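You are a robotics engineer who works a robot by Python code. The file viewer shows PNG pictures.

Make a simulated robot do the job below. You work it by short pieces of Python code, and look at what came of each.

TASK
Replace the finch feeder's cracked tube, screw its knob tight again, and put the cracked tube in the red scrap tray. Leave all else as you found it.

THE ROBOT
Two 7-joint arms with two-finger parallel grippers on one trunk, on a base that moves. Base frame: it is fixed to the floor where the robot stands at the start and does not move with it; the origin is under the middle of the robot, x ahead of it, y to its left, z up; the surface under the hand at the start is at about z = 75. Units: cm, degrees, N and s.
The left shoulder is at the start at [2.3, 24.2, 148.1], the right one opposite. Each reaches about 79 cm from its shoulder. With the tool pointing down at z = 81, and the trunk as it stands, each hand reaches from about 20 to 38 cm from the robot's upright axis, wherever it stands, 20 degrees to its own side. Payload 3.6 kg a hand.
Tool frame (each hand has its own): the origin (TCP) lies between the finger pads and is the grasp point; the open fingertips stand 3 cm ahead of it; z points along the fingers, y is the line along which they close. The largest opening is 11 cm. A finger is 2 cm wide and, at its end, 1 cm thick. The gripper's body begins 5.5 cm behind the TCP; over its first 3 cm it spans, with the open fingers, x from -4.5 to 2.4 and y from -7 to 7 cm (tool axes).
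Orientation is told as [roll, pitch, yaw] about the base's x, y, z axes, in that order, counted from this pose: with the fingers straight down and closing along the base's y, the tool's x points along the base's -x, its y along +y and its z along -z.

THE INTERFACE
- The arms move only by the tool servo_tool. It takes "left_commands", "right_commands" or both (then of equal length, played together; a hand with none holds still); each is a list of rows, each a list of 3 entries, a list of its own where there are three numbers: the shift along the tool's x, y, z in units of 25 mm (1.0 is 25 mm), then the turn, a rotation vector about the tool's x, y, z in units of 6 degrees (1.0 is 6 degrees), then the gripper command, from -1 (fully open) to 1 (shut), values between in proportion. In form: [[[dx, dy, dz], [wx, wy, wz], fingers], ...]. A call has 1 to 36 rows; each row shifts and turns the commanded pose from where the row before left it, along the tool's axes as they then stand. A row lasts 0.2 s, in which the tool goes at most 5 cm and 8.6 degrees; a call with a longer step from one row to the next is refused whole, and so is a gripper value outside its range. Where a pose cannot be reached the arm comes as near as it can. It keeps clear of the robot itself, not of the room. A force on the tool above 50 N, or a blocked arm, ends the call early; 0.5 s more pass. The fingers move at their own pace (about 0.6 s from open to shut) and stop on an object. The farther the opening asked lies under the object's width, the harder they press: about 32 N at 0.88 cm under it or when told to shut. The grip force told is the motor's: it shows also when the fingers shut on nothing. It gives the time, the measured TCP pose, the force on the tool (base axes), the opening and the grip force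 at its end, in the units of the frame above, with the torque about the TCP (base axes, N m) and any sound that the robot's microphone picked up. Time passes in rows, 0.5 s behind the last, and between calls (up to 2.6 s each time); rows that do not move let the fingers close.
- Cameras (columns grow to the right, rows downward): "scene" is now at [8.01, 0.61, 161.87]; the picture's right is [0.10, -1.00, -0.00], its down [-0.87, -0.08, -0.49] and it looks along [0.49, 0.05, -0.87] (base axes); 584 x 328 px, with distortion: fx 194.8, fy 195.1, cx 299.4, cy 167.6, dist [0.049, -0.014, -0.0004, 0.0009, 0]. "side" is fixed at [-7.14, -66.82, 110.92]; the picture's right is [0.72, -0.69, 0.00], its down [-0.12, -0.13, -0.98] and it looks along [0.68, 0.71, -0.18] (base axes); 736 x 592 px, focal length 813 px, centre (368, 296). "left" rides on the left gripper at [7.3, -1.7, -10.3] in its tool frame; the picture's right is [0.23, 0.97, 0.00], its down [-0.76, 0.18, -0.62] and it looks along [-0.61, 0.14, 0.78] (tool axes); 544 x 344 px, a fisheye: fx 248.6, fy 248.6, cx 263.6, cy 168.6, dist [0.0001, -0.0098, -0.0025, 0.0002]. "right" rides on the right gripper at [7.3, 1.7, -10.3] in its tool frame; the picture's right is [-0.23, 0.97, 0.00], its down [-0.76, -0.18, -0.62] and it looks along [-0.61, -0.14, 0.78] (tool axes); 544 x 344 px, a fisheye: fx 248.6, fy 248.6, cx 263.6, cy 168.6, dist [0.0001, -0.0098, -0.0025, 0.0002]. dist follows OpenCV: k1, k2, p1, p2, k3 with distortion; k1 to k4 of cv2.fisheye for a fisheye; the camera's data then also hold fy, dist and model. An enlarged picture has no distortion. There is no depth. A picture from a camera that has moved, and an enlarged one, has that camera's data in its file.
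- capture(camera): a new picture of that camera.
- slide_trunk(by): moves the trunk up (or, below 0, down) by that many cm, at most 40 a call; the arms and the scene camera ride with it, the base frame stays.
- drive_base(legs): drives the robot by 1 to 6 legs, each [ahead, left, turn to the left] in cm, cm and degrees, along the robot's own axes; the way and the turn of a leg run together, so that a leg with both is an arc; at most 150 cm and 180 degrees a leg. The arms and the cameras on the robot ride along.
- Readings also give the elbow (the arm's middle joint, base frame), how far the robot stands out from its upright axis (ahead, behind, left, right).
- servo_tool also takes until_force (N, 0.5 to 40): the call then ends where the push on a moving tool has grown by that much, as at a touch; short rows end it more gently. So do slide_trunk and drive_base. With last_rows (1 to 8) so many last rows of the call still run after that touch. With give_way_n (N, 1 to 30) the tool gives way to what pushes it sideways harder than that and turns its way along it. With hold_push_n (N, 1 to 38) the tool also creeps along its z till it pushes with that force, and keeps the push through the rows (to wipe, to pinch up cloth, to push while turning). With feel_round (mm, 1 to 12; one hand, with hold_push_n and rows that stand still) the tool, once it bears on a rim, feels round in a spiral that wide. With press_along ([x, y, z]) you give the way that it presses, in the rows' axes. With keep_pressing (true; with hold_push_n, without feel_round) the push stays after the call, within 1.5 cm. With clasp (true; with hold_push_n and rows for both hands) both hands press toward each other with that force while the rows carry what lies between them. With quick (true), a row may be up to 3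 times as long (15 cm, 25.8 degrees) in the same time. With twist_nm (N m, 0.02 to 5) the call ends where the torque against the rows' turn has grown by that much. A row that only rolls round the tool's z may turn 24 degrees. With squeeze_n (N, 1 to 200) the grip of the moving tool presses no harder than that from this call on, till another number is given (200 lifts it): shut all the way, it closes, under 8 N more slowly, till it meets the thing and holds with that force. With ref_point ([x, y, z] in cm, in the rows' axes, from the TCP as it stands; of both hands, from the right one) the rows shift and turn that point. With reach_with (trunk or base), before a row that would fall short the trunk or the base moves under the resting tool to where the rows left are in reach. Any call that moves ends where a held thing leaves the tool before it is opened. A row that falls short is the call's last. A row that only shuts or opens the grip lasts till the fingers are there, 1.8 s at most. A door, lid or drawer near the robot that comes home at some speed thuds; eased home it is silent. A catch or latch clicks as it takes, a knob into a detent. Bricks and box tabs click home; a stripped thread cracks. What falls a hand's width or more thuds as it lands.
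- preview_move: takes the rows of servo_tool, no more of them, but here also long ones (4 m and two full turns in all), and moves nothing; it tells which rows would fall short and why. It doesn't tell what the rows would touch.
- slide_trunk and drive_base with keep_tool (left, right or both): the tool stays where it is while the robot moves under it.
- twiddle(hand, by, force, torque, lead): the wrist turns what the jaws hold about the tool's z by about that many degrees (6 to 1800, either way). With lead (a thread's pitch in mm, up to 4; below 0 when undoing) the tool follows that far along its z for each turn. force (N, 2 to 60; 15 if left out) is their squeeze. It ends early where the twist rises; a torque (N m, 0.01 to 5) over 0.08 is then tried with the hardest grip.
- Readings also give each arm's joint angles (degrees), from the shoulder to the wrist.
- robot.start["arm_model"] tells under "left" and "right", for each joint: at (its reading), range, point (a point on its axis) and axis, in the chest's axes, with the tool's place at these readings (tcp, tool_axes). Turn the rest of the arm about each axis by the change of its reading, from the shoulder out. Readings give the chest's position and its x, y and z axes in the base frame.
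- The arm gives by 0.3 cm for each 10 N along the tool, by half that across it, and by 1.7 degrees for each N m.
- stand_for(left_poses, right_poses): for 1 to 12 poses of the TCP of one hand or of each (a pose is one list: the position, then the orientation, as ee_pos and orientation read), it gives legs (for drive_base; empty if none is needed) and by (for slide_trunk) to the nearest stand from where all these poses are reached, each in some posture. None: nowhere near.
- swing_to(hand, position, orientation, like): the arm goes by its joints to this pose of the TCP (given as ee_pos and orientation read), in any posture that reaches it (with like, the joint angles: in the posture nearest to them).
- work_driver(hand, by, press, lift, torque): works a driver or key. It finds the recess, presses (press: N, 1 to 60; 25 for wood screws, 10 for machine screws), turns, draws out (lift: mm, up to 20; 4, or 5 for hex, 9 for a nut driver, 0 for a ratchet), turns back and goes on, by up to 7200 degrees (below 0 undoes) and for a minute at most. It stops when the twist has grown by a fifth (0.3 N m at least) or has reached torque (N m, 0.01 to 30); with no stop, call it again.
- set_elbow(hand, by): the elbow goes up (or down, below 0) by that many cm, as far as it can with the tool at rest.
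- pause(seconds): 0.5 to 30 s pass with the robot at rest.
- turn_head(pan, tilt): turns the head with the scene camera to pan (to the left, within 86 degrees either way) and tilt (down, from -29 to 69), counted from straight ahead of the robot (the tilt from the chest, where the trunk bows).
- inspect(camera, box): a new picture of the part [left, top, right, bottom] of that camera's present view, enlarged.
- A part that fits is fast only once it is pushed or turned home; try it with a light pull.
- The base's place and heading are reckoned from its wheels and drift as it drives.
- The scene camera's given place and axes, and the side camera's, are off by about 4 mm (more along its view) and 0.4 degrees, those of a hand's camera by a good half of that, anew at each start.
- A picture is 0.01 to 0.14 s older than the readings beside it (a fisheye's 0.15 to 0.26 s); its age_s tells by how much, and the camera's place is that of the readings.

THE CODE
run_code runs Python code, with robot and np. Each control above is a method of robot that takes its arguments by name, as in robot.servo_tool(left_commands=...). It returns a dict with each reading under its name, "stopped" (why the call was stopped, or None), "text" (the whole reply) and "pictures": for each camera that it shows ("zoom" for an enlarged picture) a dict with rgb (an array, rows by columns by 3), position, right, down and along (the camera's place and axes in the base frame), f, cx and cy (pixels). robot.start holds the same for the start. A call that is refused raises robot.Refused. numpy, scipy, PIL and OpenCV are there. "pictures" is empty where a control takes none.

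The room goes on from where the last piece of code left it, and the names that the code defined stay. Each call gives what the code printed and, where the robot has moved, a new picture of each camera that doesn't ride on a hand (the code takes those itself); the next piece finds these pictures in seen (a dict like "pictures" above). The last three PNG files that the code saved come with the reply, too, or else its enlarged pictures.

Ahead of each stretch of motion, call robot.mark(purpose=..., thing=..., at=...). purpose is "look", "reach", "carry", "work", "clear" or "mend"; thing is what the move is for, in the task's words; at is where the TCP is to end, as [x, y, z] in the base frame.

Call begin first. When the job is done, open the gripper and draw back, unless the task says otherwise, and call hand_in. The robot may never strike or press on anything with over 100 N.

Request:
begin()

```text
The code runs in /workdir/runs/start0.
time_s: 0.0
left_ee_pos: [40.85, 4.82, 104.84]
left_orientation: [0.1, -0.1, 0.0]
left_contact_force: [-0.2, -0.2, 1.0]
left_moment: [-0.02, -0.03, 0.0]
left_gripper_width: 11.0
left_gripper_force: 0.1
left_joint angles: [21.5, -7.4, -27.9, 80.9, 50.1, -129.2, 75.9]
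left_elbow: [15.43, 19.03, 120.49]
right_ee_pos: [42.64, -37.84, 106.3]
right_orientation: [0.1, 0.0, 0.0]
right_contact_force: [0.3, 0.9, 0.6]
right_moment: [0.01, -0.02, 0.0]
right_gripper_width: 11.0
right_gripper_force: 0.1
right_joint angles: [41.2, 53.8, -60.0, 84.8, 90.7, -90.7, 53.6]
right_elbow: [16.84, -47.82, 133.62]
trunk travel left (down, up): [-59.5, 16.8]
robot x, y, heading: [0.35, 0.04, -0.0]
stands out: [48.6, 27.0, 30.1, 55.2]
chest position: [0.28, -0.02, 148.15]
chest axes: [[1.0, 0.0, -0.008], [0.0, 1.0, 0.0002], [0.008, -0.0002, 1.0]]
head pan, tilt: [5.5, 60.8]
at 0 s; pictures: scene, side
```

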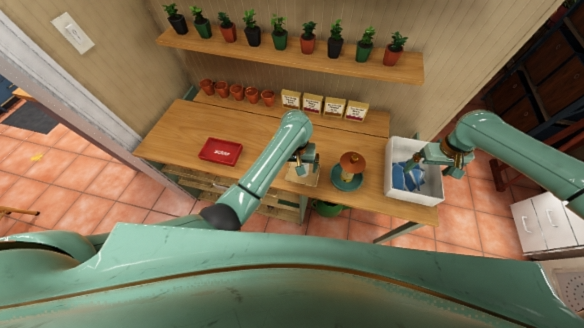

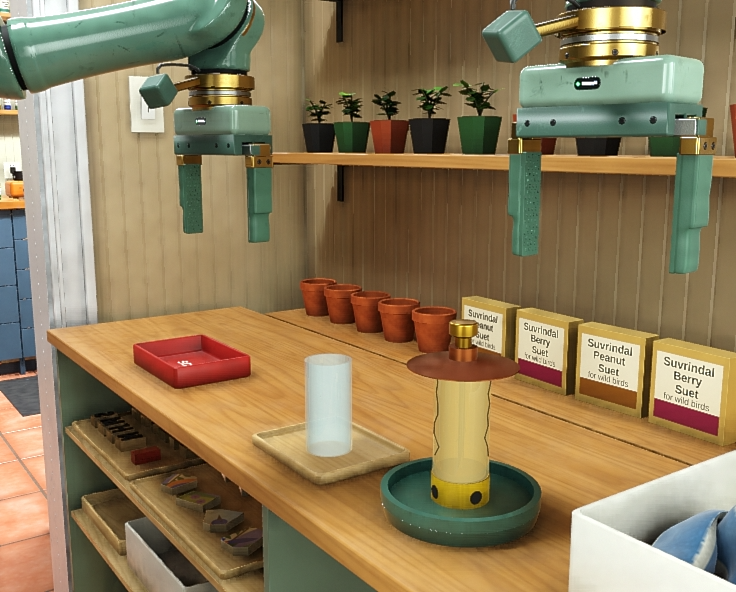

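```python
from PIL import Image
import cv2, json
def save(p,name,scale=1):
    im=Image.fromarray(p['rgb'].astype('uint8'))
    if scale!=1: im=im.resize((int(im.width*scale),int(im.height*scale)),Image.LANCZOS)
    im.save(name)
def meta(p): return {k:v for k,v in p.items() if k!='rgb'}
print(robot.start.keys())
print(robot.start['arm_model'])
r=robot.inspect(camera='side',box=[370,300,560,560]); zs1=r['pictures']['zoom']; print(meta(zs1),zs1['rgb'].shape); save(zs1,'a.png')
r=robot.capture(camera='left'); L0=r['pictures']['left']; print(meta(L0)); save(L0,'b.png',2)
r=robot.capture(camera='right'); R0=r['pictures']['right']; print(meta(R0)); save(R0,'c.png',2)
```

```text
dict_keys(['stopped', 'text', 'time_s', 'left_ee_pos', 'left_orientation', 'left_contact_force', 'left_moment', 'left_gripper_width', 'left_gripper_force', 'left_joint angles', 'left_elbow', 'right_ee_pos', 'right_orientation', 'right_contact_force', 'right_moment', 'right_gripper_width', 'right_gripper_force', 'right_joint angles', 'right_elbow', 'trunk travel left (down, up)', 'robot x, y, heading', 'stands out', 'chest position', 'chest axes', 'head pan, tilt', 'pictures', 'arm_model'])
{'left': {'at': [21.47, -7.4, -27.9, 80.92, 50.07, -129.15, 75.88], 'range': [[-66.0, 170.0], [-23.0, 147.0], [-147.0, 147.0], [2.0, 144.0], [-164.0, 164.0], [-164.0, 164.0], [-172.0, 172.0]], 'point': [[1.95, 17.4, 0.02], [1.95, 24.2, 0.02], [5.35, 22.99, -8.62], [15.62, 18.82, -27.66], [24.11, 14.25, -28.37], [40.7, 4.88, -23.88], [40.75, 4.88, -29.38]], 'axis': [[0.0, -1.0, 0.0002], [0.9305, 0.0001, 0.3664], [-0.3633, 0.129, 0.9227], [-0.4771, -0.8764, -0.0653], [-0.8476, 0.4785, -0.2296], [-0.8434, -0.2118, 0.4937], [-0.0076, -0.0002, 1.0]], 'slides': [False, False, False, False, False, False, False], 'tcp': [40.85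, 4.89, -42.88], 'tool_axes': [[-1.0, -0.0005, -0.0076], [-0.0005, 1.0, 0.0002], [0.0076, 0.0002, -1.0]]}, 'right': {'at': [41.24, 53.77, -59.97, 84.85, 90.67, -90.73, 53.61], 'range': [[-66.0, 170.0], [-23.0, 147.0], [-147.0, 147.0], [2.0, 144.0], [-164.0, 164.0], [-164.0, 164.0], [-172.0, 172.0]], 'point': [[1.95, -17.34, 0.03], [1.95, -24.14, 0.03], [5.6, -31.7, -4.13], [16.55, -47.82, -14.4], [25.46, -46.27, -17.79], [42.47, -37.71, -22.38], [42.51, -37.72, -27.88]], 'axis': [[0.0, -1.0, 0.0002], [-0.7517, -0.0001, -0.6595], [0.3897, -0.8067, -0.4441], [0.3847, -0.2956, 0.8744], [0.8683, 0.4372, -0.2342], [0.7015, -0.5138, -0.4939], [0.0081, -0.0012, -1.0]], 'slides': [False, False, False, False, False, False, False], 'tcp': [42.62, -37.73, -41.38], 'tool_axes': [[-1.0, -0.0008, -0.0081], [-0.0008, 1.0, -0.0012], [0.0081, -0.0012, -1.0]]}}
{'position': array([ -7.14, -66.82, 110.92]), 'right': array([ 0.7203, -0.6937,  0.    ]), 'down': array([-0.1235, -0.1282, -0.984 ]), 'along': array([ 0.6826,  0.7088, -0.178 ]), 'f': 1851.7, 'cx': 147.1, 'cy': -9.1, 'age_s': 0.054} (592, 736, 3)
{'position': array([ 33.56,   3.25, 115.15]), 'right': array([-0.2274,  0.9738,  0.0016]), 'down': array([0.7622, 0.177 , 0.6227]), 'along': array([ 0.6061,  0.1428, -0.7824]), 'f': 248.6, 'cx': 263.6, 'cy': 168.6, 'fy': 248.6, 'dist': array([ 0.0001, -0.0098, -0.0025,  0.0002]), 'model': 'fisheye', 'age_s': 0.184}
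{'position': array([ 35.28, -36.1 , 116.57]), 'right': array([ 2.260e-01,  9.741e-01, -9.000e-04]), 'down': array([ 0.7623, -0.1764,  0.6226]), 'along': array([ 0.6064, -0.1414, -0.7825]), 'f': 248.6, 'cx': 263.6, 'cy': 168.6, 'fy': 248.6, 'dist': array([ 0.0001, -0.0098, -0.0025,  0.0002]), 'model': 'fisheye', 'age_s': 0.175}
at 0 s; pictures: a.png, b.png, c.png
```

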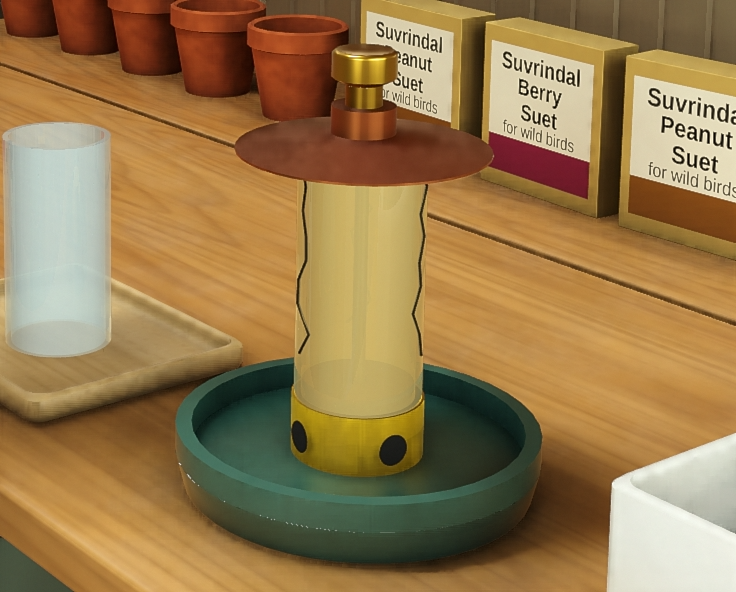

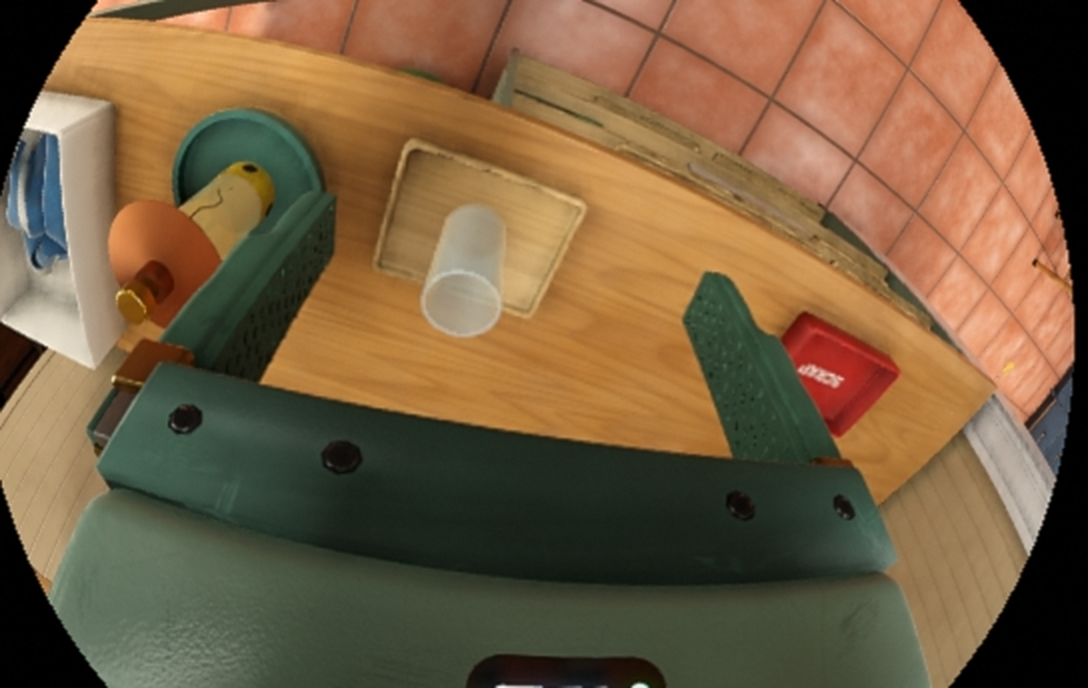

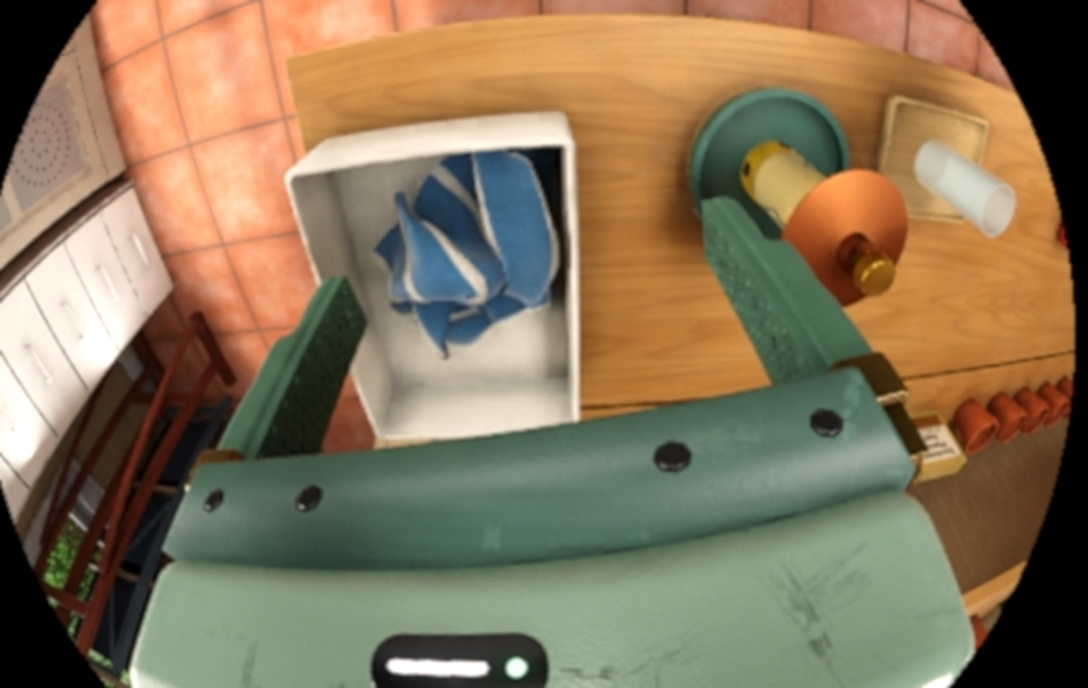

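```python
r=robot.inspect(camera='side',box=[400,305,525,395]); zs2=r['pictures']['zoom']; print(meta(zs2),zs2['rgb'].shape); save(zs2,'a.png')
r=robot.inspect(camera='side',box=[400,430,525,530]); zs3=r['pictures']['zoom']; print(meta(zs3),zs3['rgb'].shape); save(zs3,'b.png')
r=robot.inspect(camera='scene',box=[270,135,390,205]); zc1=r['pictures']['zoom']; print(meta(zc1),zc1['rgb'].shape); save(zc1,'c.png',2)
```

```text
{'position': array([ -7.14, -66.82, 110.92]), 'right': array([ 0.7203, -0.6937,  0.    ]), 'down': array([-0.1235, -0.1282, -0.984 ]), 'along': array([ 0.6826,  0.7088, -0.178 ]), 'f': 4788.4, 'cx': -188.4, 'cy': -22.0, 'age_s': 0.054} (592, 736, 3)
{'position': array([ -7.14, -66.82, 110.92]), 'right': array([ 0.7203, -0.6937,  0.    ]), 'down': array([-0.1235, -0.1282, -0.984 ]), 'along': array([ 0.6826,  0.7088, -0.178 ]), 'f': 4788.4, 'cx': -188.4, 'cy': -787.4, 'age_s': 0.054} (592, 736, 3)
{'position': array([  8.01,   0.61, 161.87]), 'right': array([ 9.630e-02, -9.953e-01, -2.000e-04]), 'down': array([-0.869 , -0.084 , -0.4876]), 'along': array([ 0.4854,  0.0472, -0.873 ]), 'f': 914.8, 'cx': 150.3, 'cy': 152.3, 'age_s': 0.041} (327, 584, 3)
at 0 s; pictures: a.png, b.png, c.png
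```

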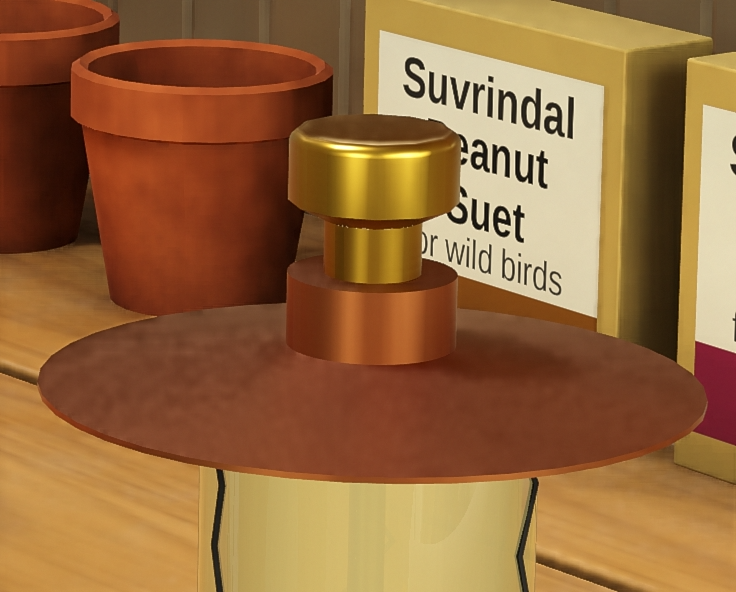

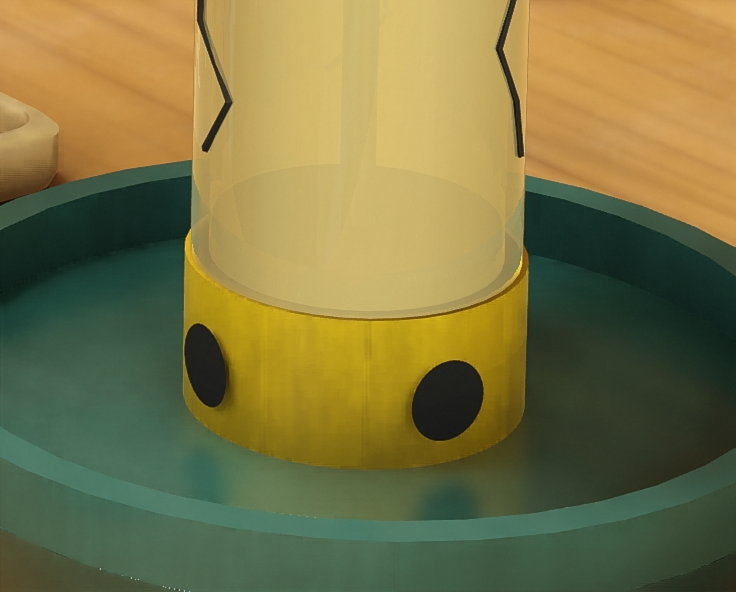

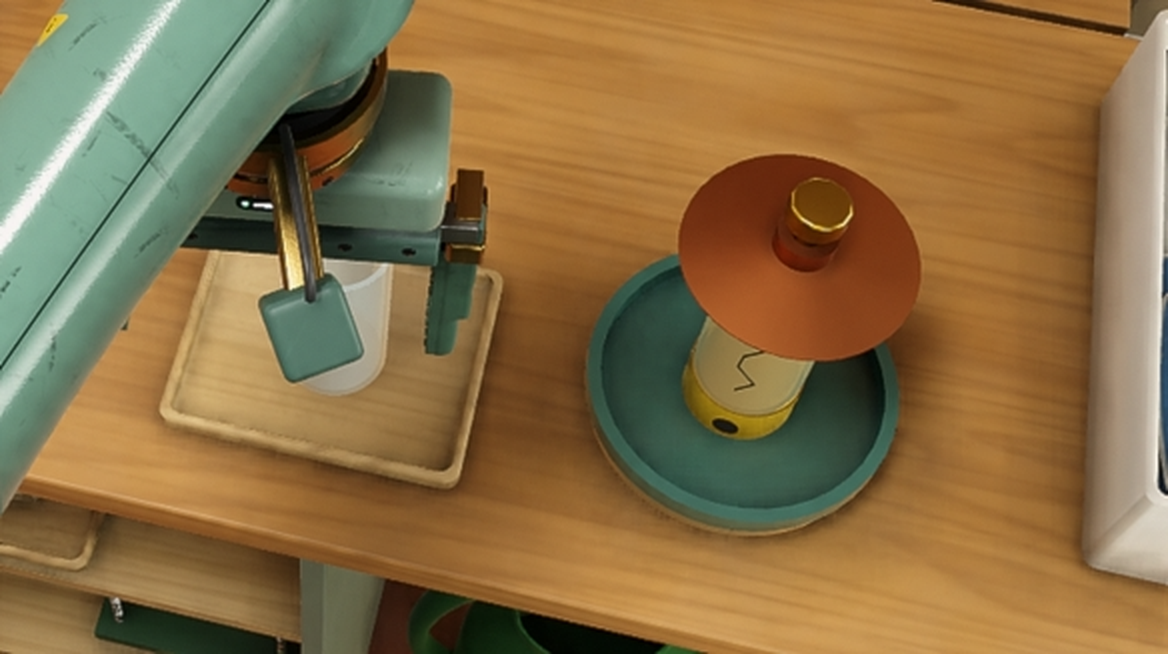

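```python
from scipy.spatial.transform import Rotation as Rot
from scipy.optimize import least_squares
np.set_printoptions(precision=3,suppress=True)
def camR(p):
    M=np.array([p['right'],p['down'],p['along']],float)
    u,s,vt=np.linalg.svd(M); return u@vt
def proj(p,X):
    X=np.atleast_2d(np.array(X,float)); c=(X-p['position'])@camR(p).T
    fy=p.get('fy',p['f'])
    if p.get('model')=='fisheye':
        r=np.hypot(c[:,0],c[:,1]); th=np.arctan2(r,c[:,2]); k=p['dist']
        td=th*(1+k[0]*th**2+k[1]*th**4+k[2]*th**6+k[3]*th**8)
        x=c[:,0]/r*td; y=c[:,1]/r*td
    else:
        x=c[:,0]/c[:,2]; y=c[:,1]/c[:,2]
        if 'dist' in p:
            k1,k2,p1,p2,k3=p['dist']; r2=x*x+y*y; g=1+k1*r2+k2*r2**2+k3*r2**3
            x,y=x*g+2*p1*x*y+p2*(r2+2*x*x), y*g+p1*(r2+2*y*y)+2*p2*x*y
    return np.stack([p['f']*x+p['cx'],fy*y+p['cy']],1)
def ray(p,uv):
    u,v=uv; fy=p.get('fy',p['f']); x=(u-p['cx'])/p['f']; y=(v-p['cy'])/fy
    if p.get('model')=='fisheye':
        td=np.hypot(x,y); k=p['dist']; th=td
        for _ in range(30): th=td/(1+k[0]*th**2+k[1]*th**4+k[2]*th**6+k[3]*th**8)
        d=np.array([x/td*np.sin(th),y/td*np.sin(th),np.cos(th)])
    elif 'dist' in p:
        K=np.array([[p['f'],0,p['cx']],[0,fy,p['cy']],[0,0,1]])
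        q=cv2.undistortPoints(np.array([[[u,v]]],float),K,np.array(p['dist']))[0,0]; d=np.array([q[0],q[1],1])
    else: d=np.array([x,y,1])
    d=d@camR(p); return np.array(p['position'],float),d/np.linalg.norm(d)
def tri(*obs):
    A=np.zeros((3,3));b=np.zeros(3);rs=[ray(p,uv) for p,uv in obs]
    for o,d in rs: P=np.eye(3)-np.outer(d,d);A+=P;b+=P@o
    X=np.linalg.solve(A,b); return X,[round(float(np.linalg.norm(np.cross(X-o,d))),2) for o,d in rs]
def onz(p,uv,z):
    o,d=ray(p,uv); return o+d*(z-o[2])/d[2]
print('knobtop',tri((zs2,(375,131)),(zc1,(821/2,202/2)),(L0,(131/2,307/2)),(R0,(877/2,277/2))))
print('knobtop',tri((zs2,(375,131)),(zc1,(821/2,202/2))))
print('knobtop',tri((L0,(131/2,307/2)),(R0,(877/2,277/2))))
S0=robot.start['pictures']['side']; C0=robot.start['pictures']['scene']
print('tubetop',tri((zs1,(57,135)),(L0,(461/2,302/2)),(R0,(997/2,211/2))))
print('tubebot',tri((zs1,(59,339)),(zc1,(335/2,352/2)),(L0,(473/2,232/2))))
r=robot.inspect(camera='left',box=[30,40,200,175]); zl1=r['pictures']['zoom']; print(meta(zl1),zl1['rgb'].shape); save(zl1,'a.png',2)
r=robot.inspect(camera='right',box=[330,35,520,165]); zr1=r['pictures']['zoom']; print(meta(zr1),zr1['rgb'].shape); save(zr1,'b.png',2)
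r=robot.inspect(camera='side',box=[245,335,420,490]); zs4=r['pictures']['zoom']; print(meta(zs4),zs4['rgb'].shape); save(zs4,'c.png',1.5)
```

```text
knobtop (array([ 52.627, -17.997,  94.622]), [0.11, 0.22, 0.25, 0.08])
knobtop (array([ 52.81 , -17.851,  94.445]), [0.04, 0.04])
knobtop (array([ 52.523, -18.125,  94.782]), [0.1, 0.1])
tubetop (array([53.734,  3.233, 86.65 ]), [0.11, 0.09, 0.13])
tubebot (array([53.593,  3.102, 75.531]), [0.14, 0.26, 0.13])
{'position': array([ 33.56,   3.25, 115.15]), 'right': array([-0.227,  0.974,  0.002]), 'down': array([0.762, 0.177, 0.623]), 'along': array([ 0.606,  0.143, -0.782]), 'f': 381.5, 'cx': 643.7, 'cy': 441.8, 'age_s': 0.184} (544, 544, 3)
{'position': array([ 35.28, -36.1 , 116.57]), 'right': array([ 0.226,  0.974, -0.001]), 'down': array([ 0.762, -0.176,  0.623]), 'along': array([ 0.606, -0.141, -0.782]), 'f': 255.4, 'cx': -3.9, 'cy': 547.6, 'age_s': 0.175} (544, 544, 3)
{'position': array([ -7.14, -66.82, 110.92]), 'right': array([ 0.72 , -0.694,  0.   ]), 'down': array([-0.123, -0.128, -0.984]), 'along': array([ 0.683,  0.709, -0.178]), 'f': 3106.1, 'cx': 503.6, 'cy': -149.0, 'age_s': 0.054} (592, 736, 3)
at 0 s; pictures: a.png, b.png, c.png
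```

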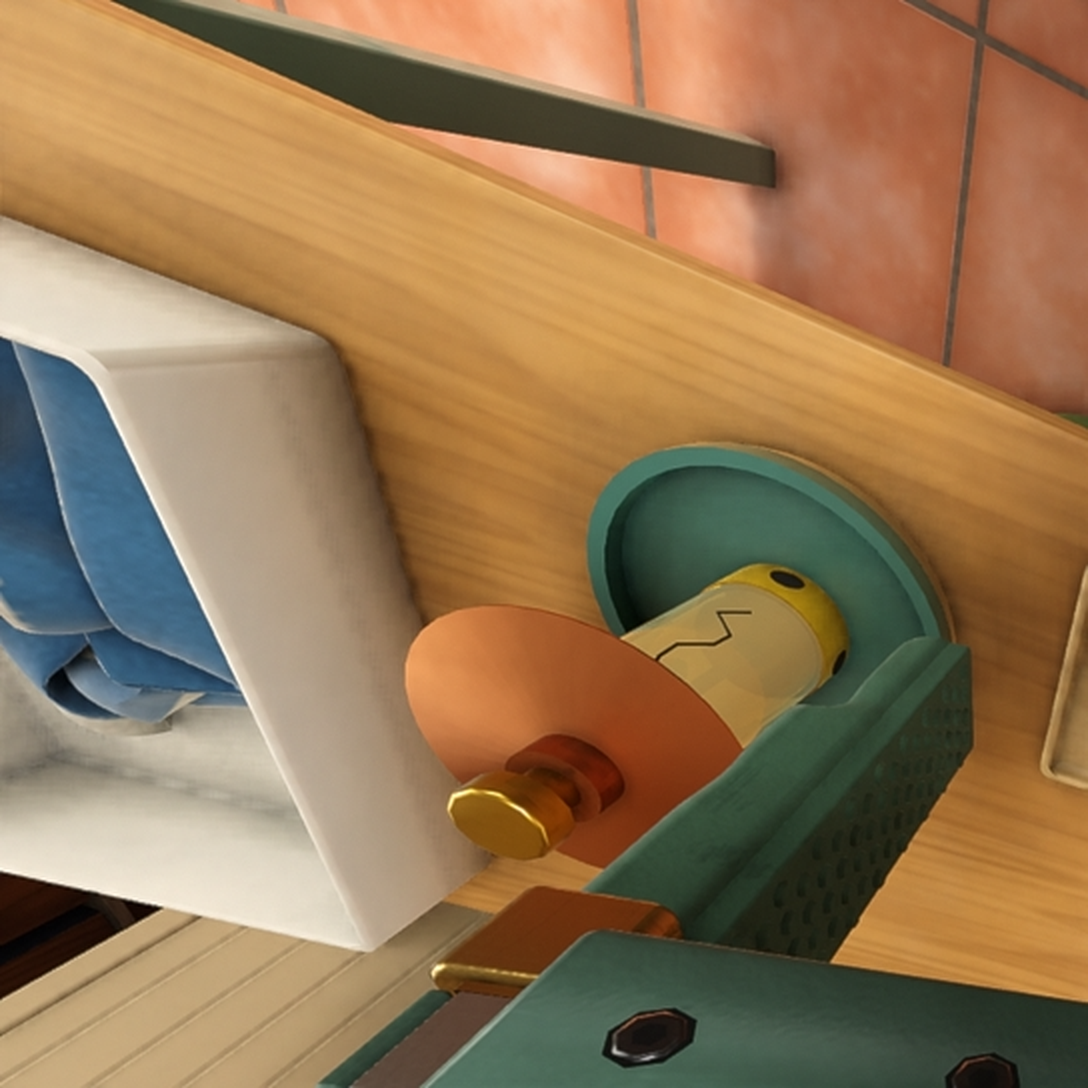

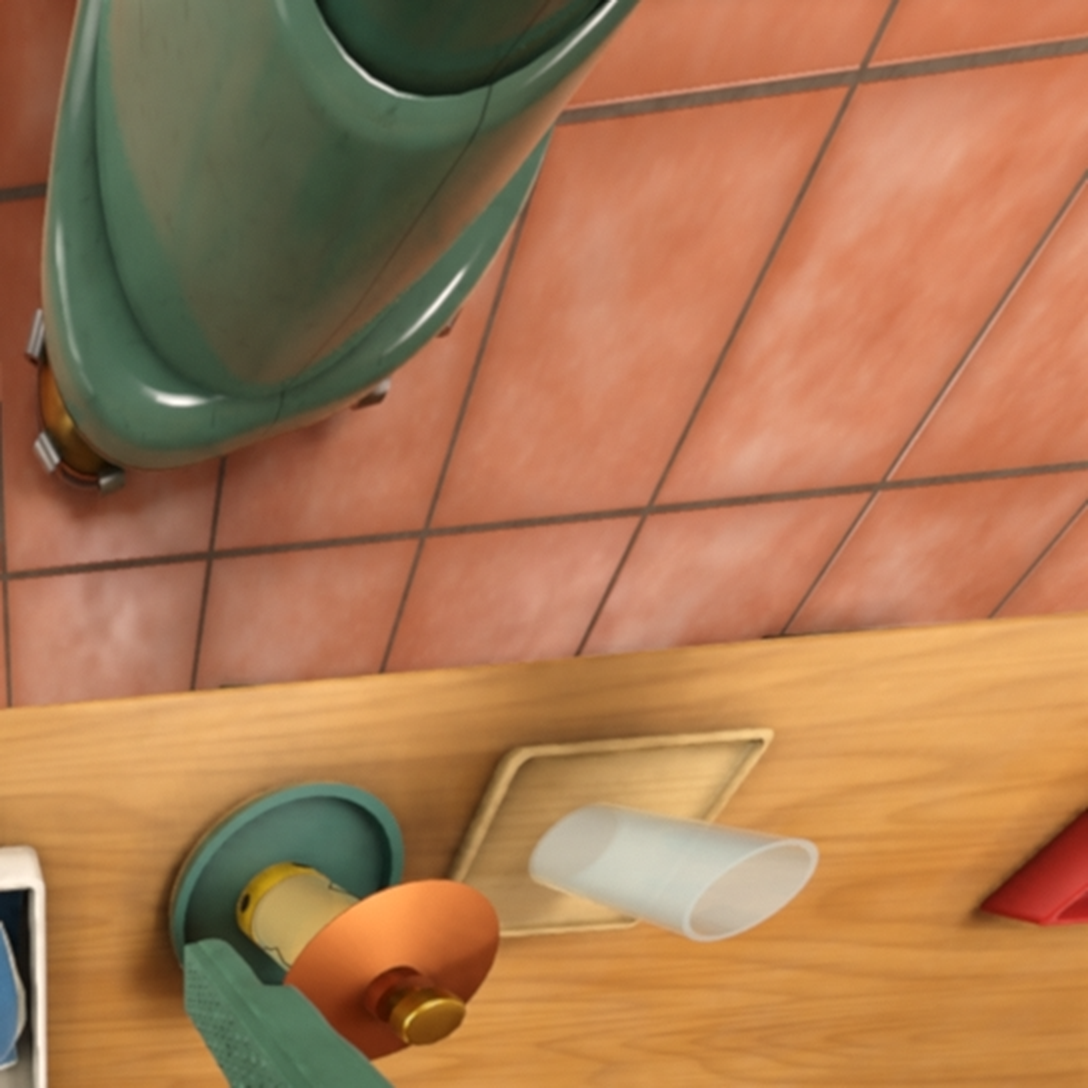

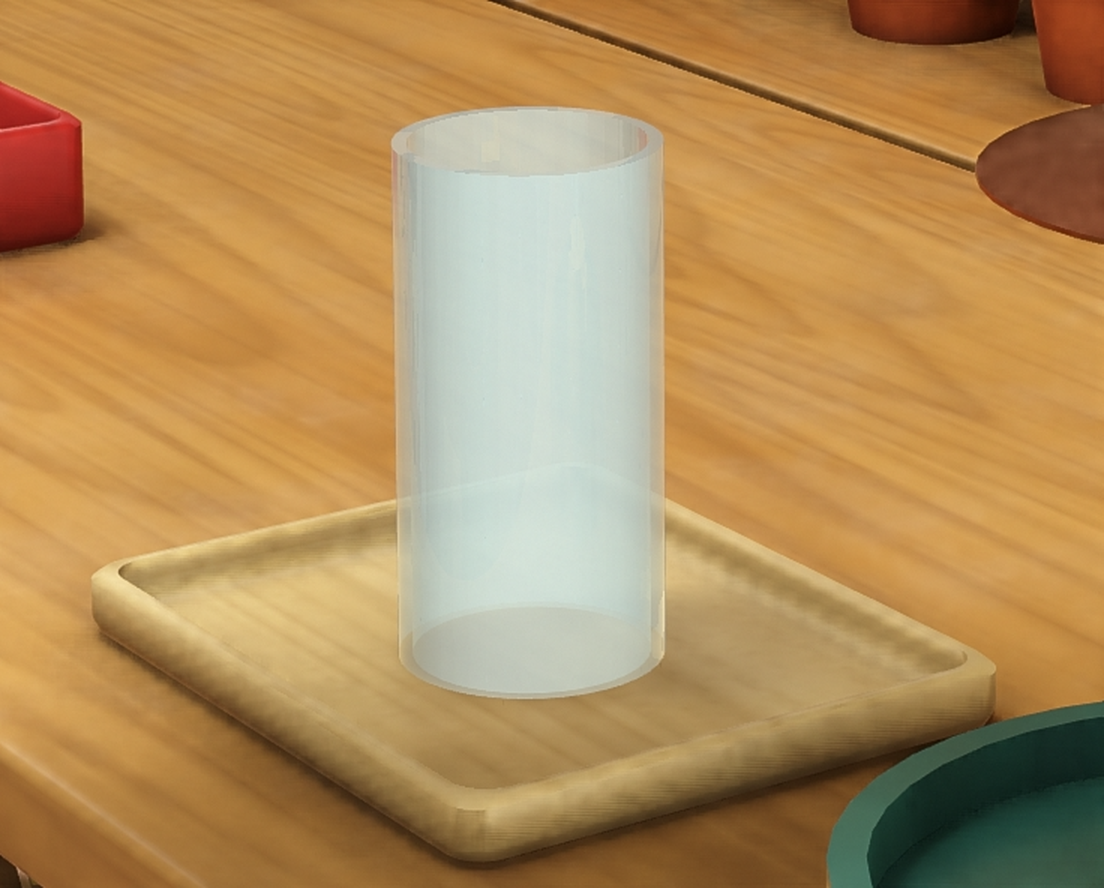

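```python
def circ(c,r,n=720):
    a=np.linspace(0,2*np.pi,n); return np.array(c)+r*np.stack([np.cos(a),np.sin(a),0*a],1)
def onaxis(p,uv,xy):
    o,d=ray(p,uv); t=((np.array(xy)-o[:2])@d[:2])/(d[:2]@d[:2]); return o+t*d
def ring(p,l,rr,xy):
    a=onaxis(p,l,xy);b=onaxis(p,rr,xy); return (a+b)/2, round(float(np.linalg.norm(a-b)),2)
AX=(52.66,-18.0)
for n,p,l,rr in [('knob top',zs2,(297,131),(453,131)),('knob head up',zs2,(289,143),(461,143)),('knob head low',zs2,(289,200),(460,200)),('neck',zs2,(324,272),(422,272)),('hub top',zs2,(287,272),(458,272)),('hub bot',zs2,(287,343),(456,343)),('roof rim',zs2,(38,382),(708,402)),('collar top',zs3,(185,247),(529,260)),('collar bot',zs3,(183,393),(525,405)),('tube',zs3,(191,240),(524,250)),('spigot top',zs3,(209,220),(505,228)),('rod',zs3,(343,100),(378,100)),('dish rim',zs1,(175,421),(543,436)),]:
    print(n,ring(p,l,rr,AX))
T=(53.7,3.2)
for n,p,l,rr in [('top',zs4,(391/1.5,142/1.5),(664/1.5,140/1.5)),('top in',zs4,(406/1.5,142/1.5),(649/1.5,140/1.5)),('bot',zs4,(399/1.5,652/1.5),(665/1.5,650/1.5))]:
    print(n,ring(p,l,rr,T))
r=robot.inspect(camera='scene',box=[170,115,290,185]); zc2=r['pictures']['zoom']; save(zc2,'a.png',2)
r=robot.inspect(camera='side',box=[120,310,270,410]); zs5=r['pictures']['zoom']; save(zs5,'b.png',1)
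save(C0,'c.png',3)
```

```text
knob top (array([ 52.648, -18.019,  94.516]), 2.53)
knob head up (array([ 52.647, -18.024,  94.316]), 2.8)
knob head low (array([ 52.655, -18.033,  93.36 ]), 2.78)
neck (array([ 52.67 , -18.025,  92.143]), 1.6)
hub top (array([ 52.65 , -18.028,  92.147]), 2.79)
hub bot (array([ 52.656, -18.034,  90.944]), 2.77)
roof rim (array([ 52.373, -18.264,  90.21 ]), 10.94)
collar top (array([ 52.585, -18.079,  79.19 ]), 5.78)
collar bot (array([ 52.586, -18.081,  76.573]), 5.78)
tube (array([ 52.594, -18.08 ,  79.339]), 5.59)
spigot top (array([ 52.602, -18.056,  79.705]), 4.97)
rod (array([ 52.678, -18.024,  81.879]), 0.59)
dish rim (array([ 52.024, -18.529,  77.876]), 15.9)
top (array([53.706,  3.083, 86.591]), 5.58)
top in (array([53.717,  3.097, 86.587]), 4.97)
bot (array([53.706,  3.085, 75.605]), 5.55)
at 0 s; pictures: a.png, b.png, c.png
```

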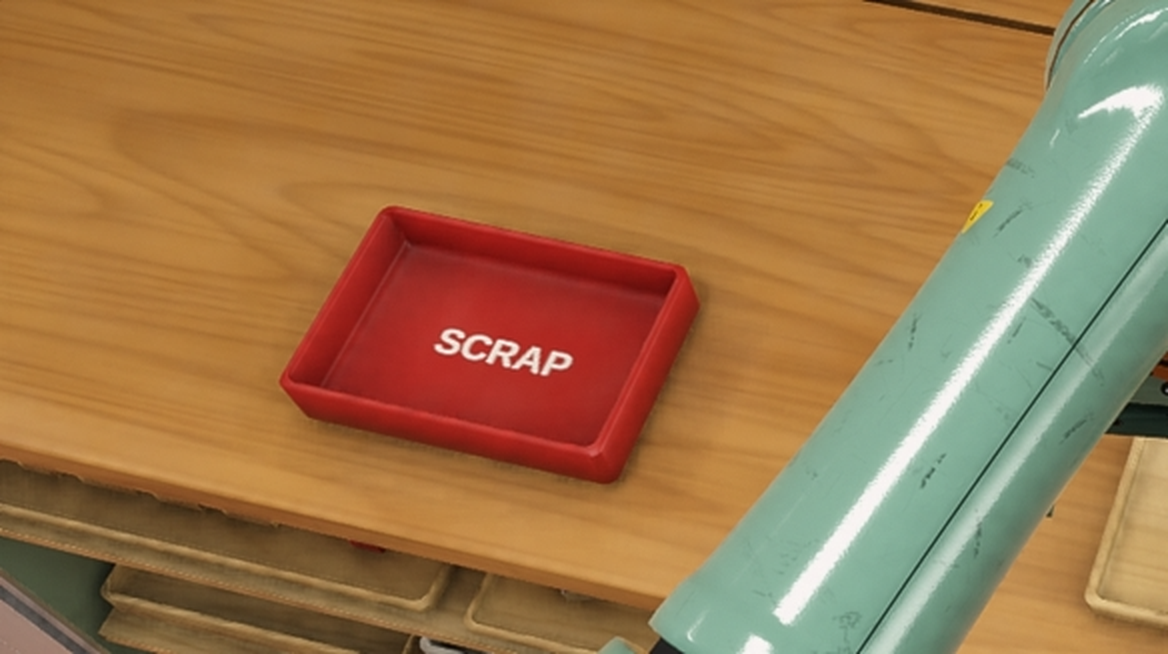

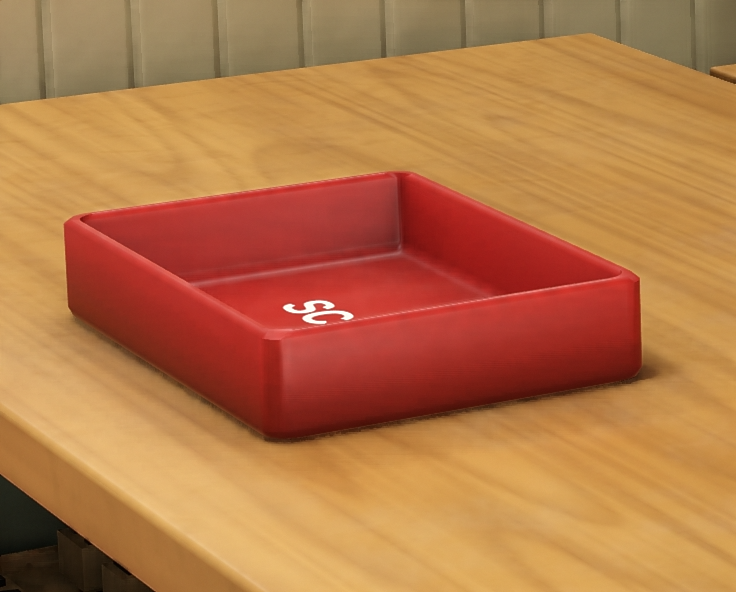

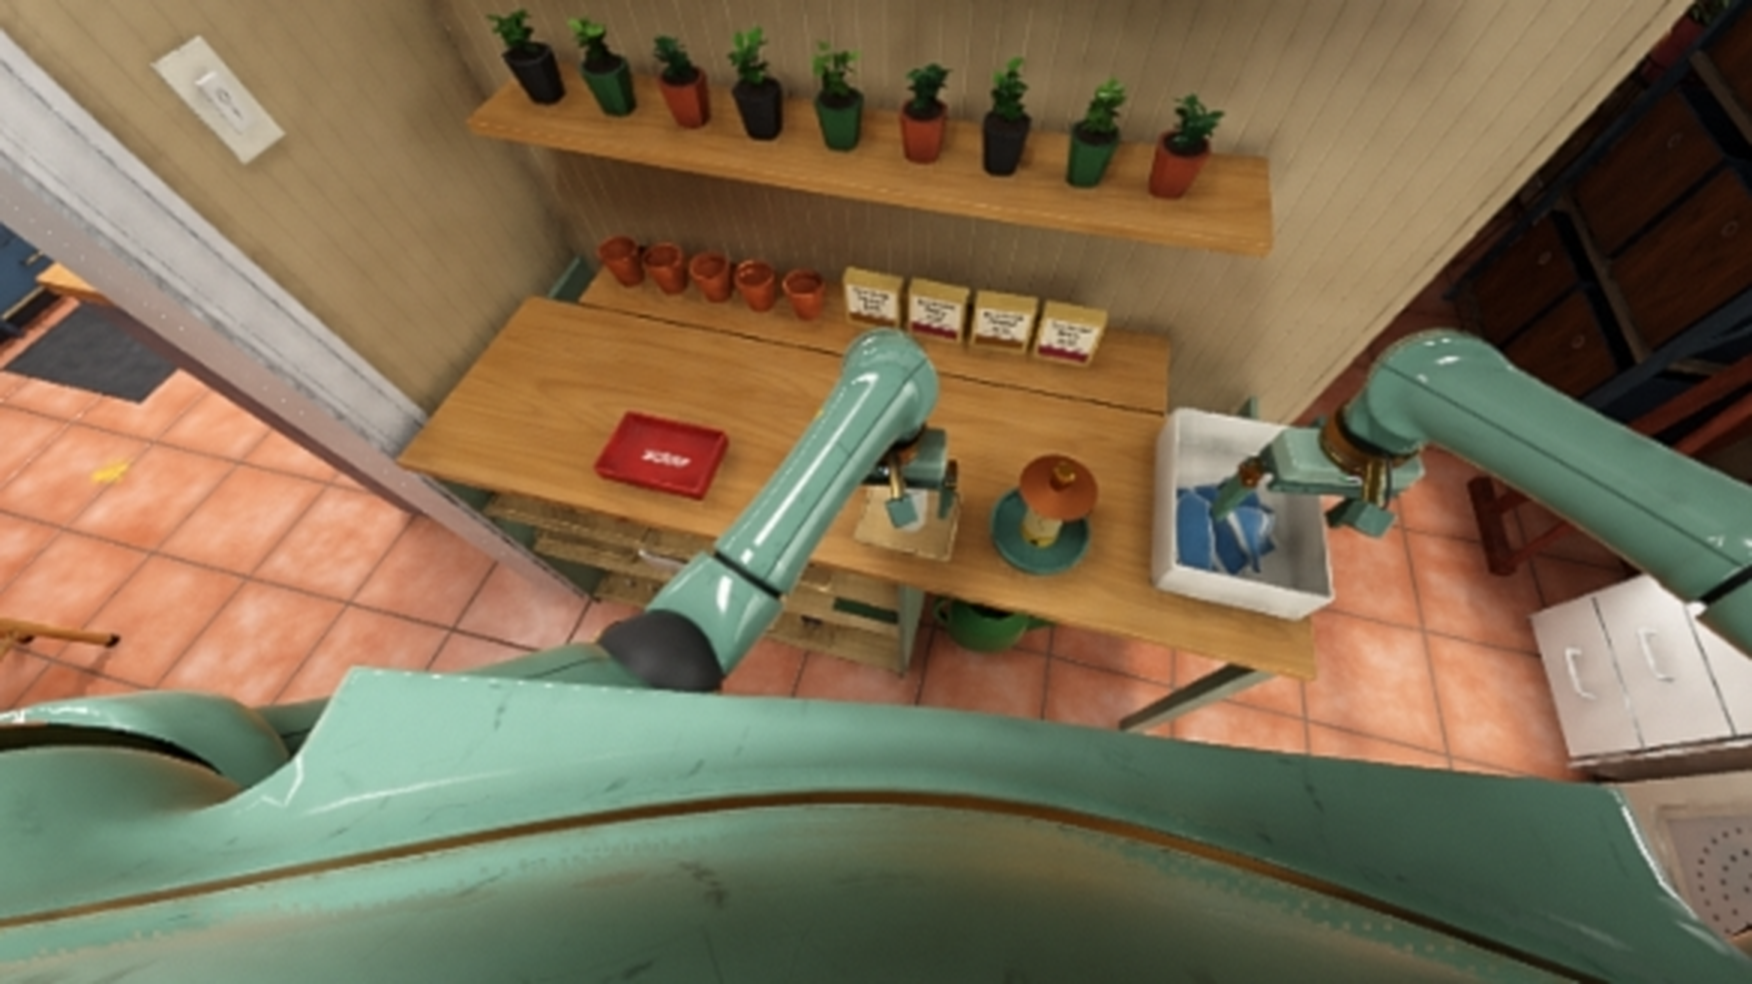

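```python
print('red tray corners')
for a,b in [((283,380),(68,222)),((603,452),(272,335)),((685,268),(637,275)),((388,208),(402,172))]:
    print(tri((zc2,(a[0]/2,a[1]/2)),(zs5,b)))
print('red bottom',tri((zc2,(612/2,482/2)),(zs5,(274,440))))
print('wood tray')
for a,b in [((163,412),(97,575)),((455,483),(470,810)),((500,273),(992,662))]:
    print(tri((zc1,(a[0]/2,a[1]/2)),(zs4,(b[0]/1.5,b[1]/1.5))))
print('box corner top',tri((zs1,(614,482)),(zc1,(1155/2,497/2)),(R0,(574/2,138/2))))
print('box far', tri((R0,(579/2,418/2)),(zl1,(362/2,948/2))))
print('bench edge',onz(zc1,(0,470/2),75),onz(zc1,(880/2,640/2),75),onz(zc2,(0,440/2),75))
print('shelf',tri((C0,(470/3,122/3)),(S0,(272,154))), onz(C0,(1270/3,245/3),110))
R0m=np.diag([-1.,1,-1])
def ori2R(o): return Rot.from_euler('xyz',o,degrees=True).as_matrix()@R0m
def R2ori(R): return Rot.from_matrix(R@R0m.T).as_euler('xyz',degrees=True)
def side(phi,tilt): return ori2R([0,-(90-tilt),phi])
print(side(-50,30))
def P(p,R): return list(map(float,p))+list(map(float,R2ori(R)))
lp=[P((51.8,-17,79.3),side(-50,30)),P((52.6,-18,85),side(-50,30)),P((52.6,-18,102),side(-50,30)),P((54,42,81),side(0,30)),P((53.7,3.2,81.5),side(-30,30))]
rp=[P((52.6,-18,95.5),ori2R([0,0,0])),P((52.6,-18,101),ori2R([0,0,0])),P((45,-29,78.5),ori2R([0,0,0])),P((45,-35,103),ori2R([0,0,0]))]
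r=robot.stand_for(left_poses=lp,right_poses=rp); print(r)
r=robot.stand_for(left_poses=lp,right_poses=rp+[P((48,-2,79),ori2R([0,0,30]))]); print(r)
```

```text
red tray corners
(array([56.626, 56.49 , 78.416]), [0.25, 0.25])
(array([53.636, 37.98 , 78.66 ]), [0.15, 0.15])
(array([66.007, 36.546, 78.528]), [0.3, 0.3])
(array([68.54 , 54.438, 78.558]), [0.34, 0.34])
red bottom (array([53.808, 38.553, 75.158]), [0.22, 0.22])
wood tray
(array([48.699, 11.683, 76.229]), [0.12, 0.12])
(array([46.135, -3.634, 76.265]), [0.12, 0.12])
(array([58.624, -5.356, 76.346]), [0.08, 0.08])
box corner top (array([ 45.055, -35.357,  83.462]), [0.13, 0.23, 0.27])
box far (array([ 72.341, -39.303,  84.218]), [0.75, 0.75])
bench edge [45.045 19.849 75.   ] [ 40.192 -24.972  75.   ] [53.027 73.042 75.   ]
shelf (array([ 99.956,  75.955, 109.193]), [1.45, 1.45]) [ 79.787 -41.137 110.   ]
[[-0.321  0.766  0.557]
 [ 0.383  0.643 -0.663]
 [-0.866  0.    -0.5  ]]
{'stopped': None, 'text': 'legs: []\nby: -40.0', 'legs': [], 'by': -40.0, 'pictures': {}}
{'stopped': None, 'text': 'legs: []\nby: -50.0', 'legs': [], 'by': -50.0, 'pictures': {}}
at 0 s; pictures: scene, side
```

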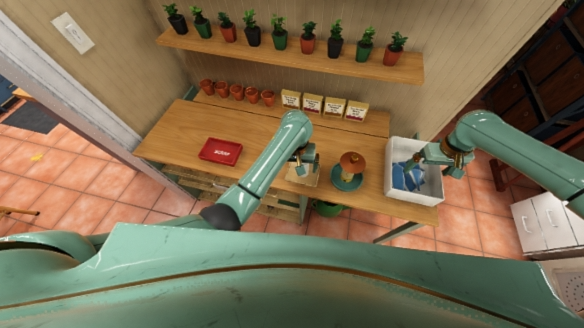

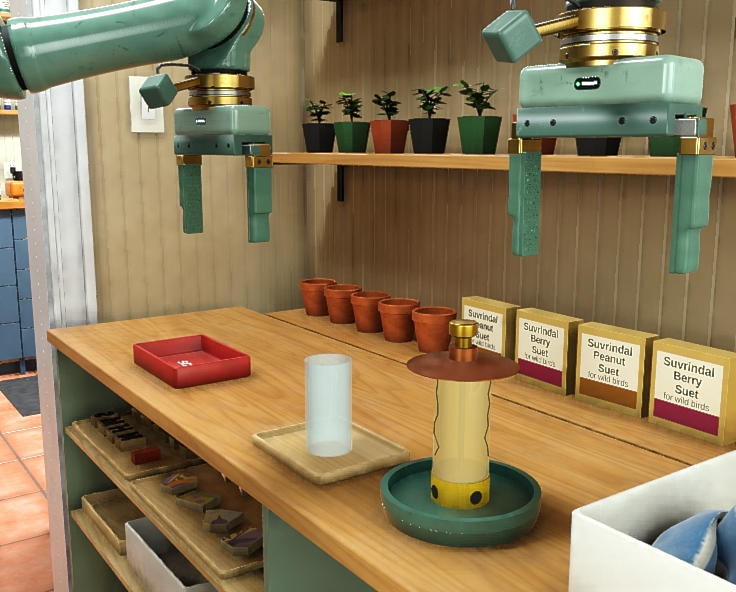

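```python
r=robot.inspect(camera='right',box=[330,0,520,120]); zr2=r['pictures']['zoom']; print(meta(zr2)); save(zr2,'a.png',2)
r=robot.inspect(camera='left',box=[100,0,450,120]); zl2=r['pictures']['zoom']; print(meta(zl2)); save(zl2,'b.png',2)
r=robot.inspect(camera='side',box=[110,50,320,260]); zs6=r['pictures']['zoom']; save(zs6,'c.png',1.5)
for z in (5,15,25): print(z,onz(zr1,(170/2,470/2),z))
```

```text
{'position': array([ 35.28, -36.1 , 116.57]), 'right': array([ 0.226,  0.974, -0.001]), 'down': array([ 0.762, -0.176,  0.623]), 'along': array([ 0.606, -0.141, -0.782]), 'f': 280.1, 'cx': -57.0, 'cy': 600.7, 'age_s': 0.175}
{'position': array([ 33.56,   3.25, 115.15]), 'right': array([-0.227,  0.974,  0.002]), 'down': array([0.762, 0.177, 0.623]), 'along': array([ 0.606,  0.143, -0.782]), 'f': 246.9, 'cx': 242.5, 'cy': 432.5, 'age_s': 0.184}
5 [17.367 -6.236  5.   ]
15 [18.973 -8.913 15.   ]
25 [ 20.578 -11.589  25.   ]
at 0 s; pictures: a.png, b.png, c.png
```

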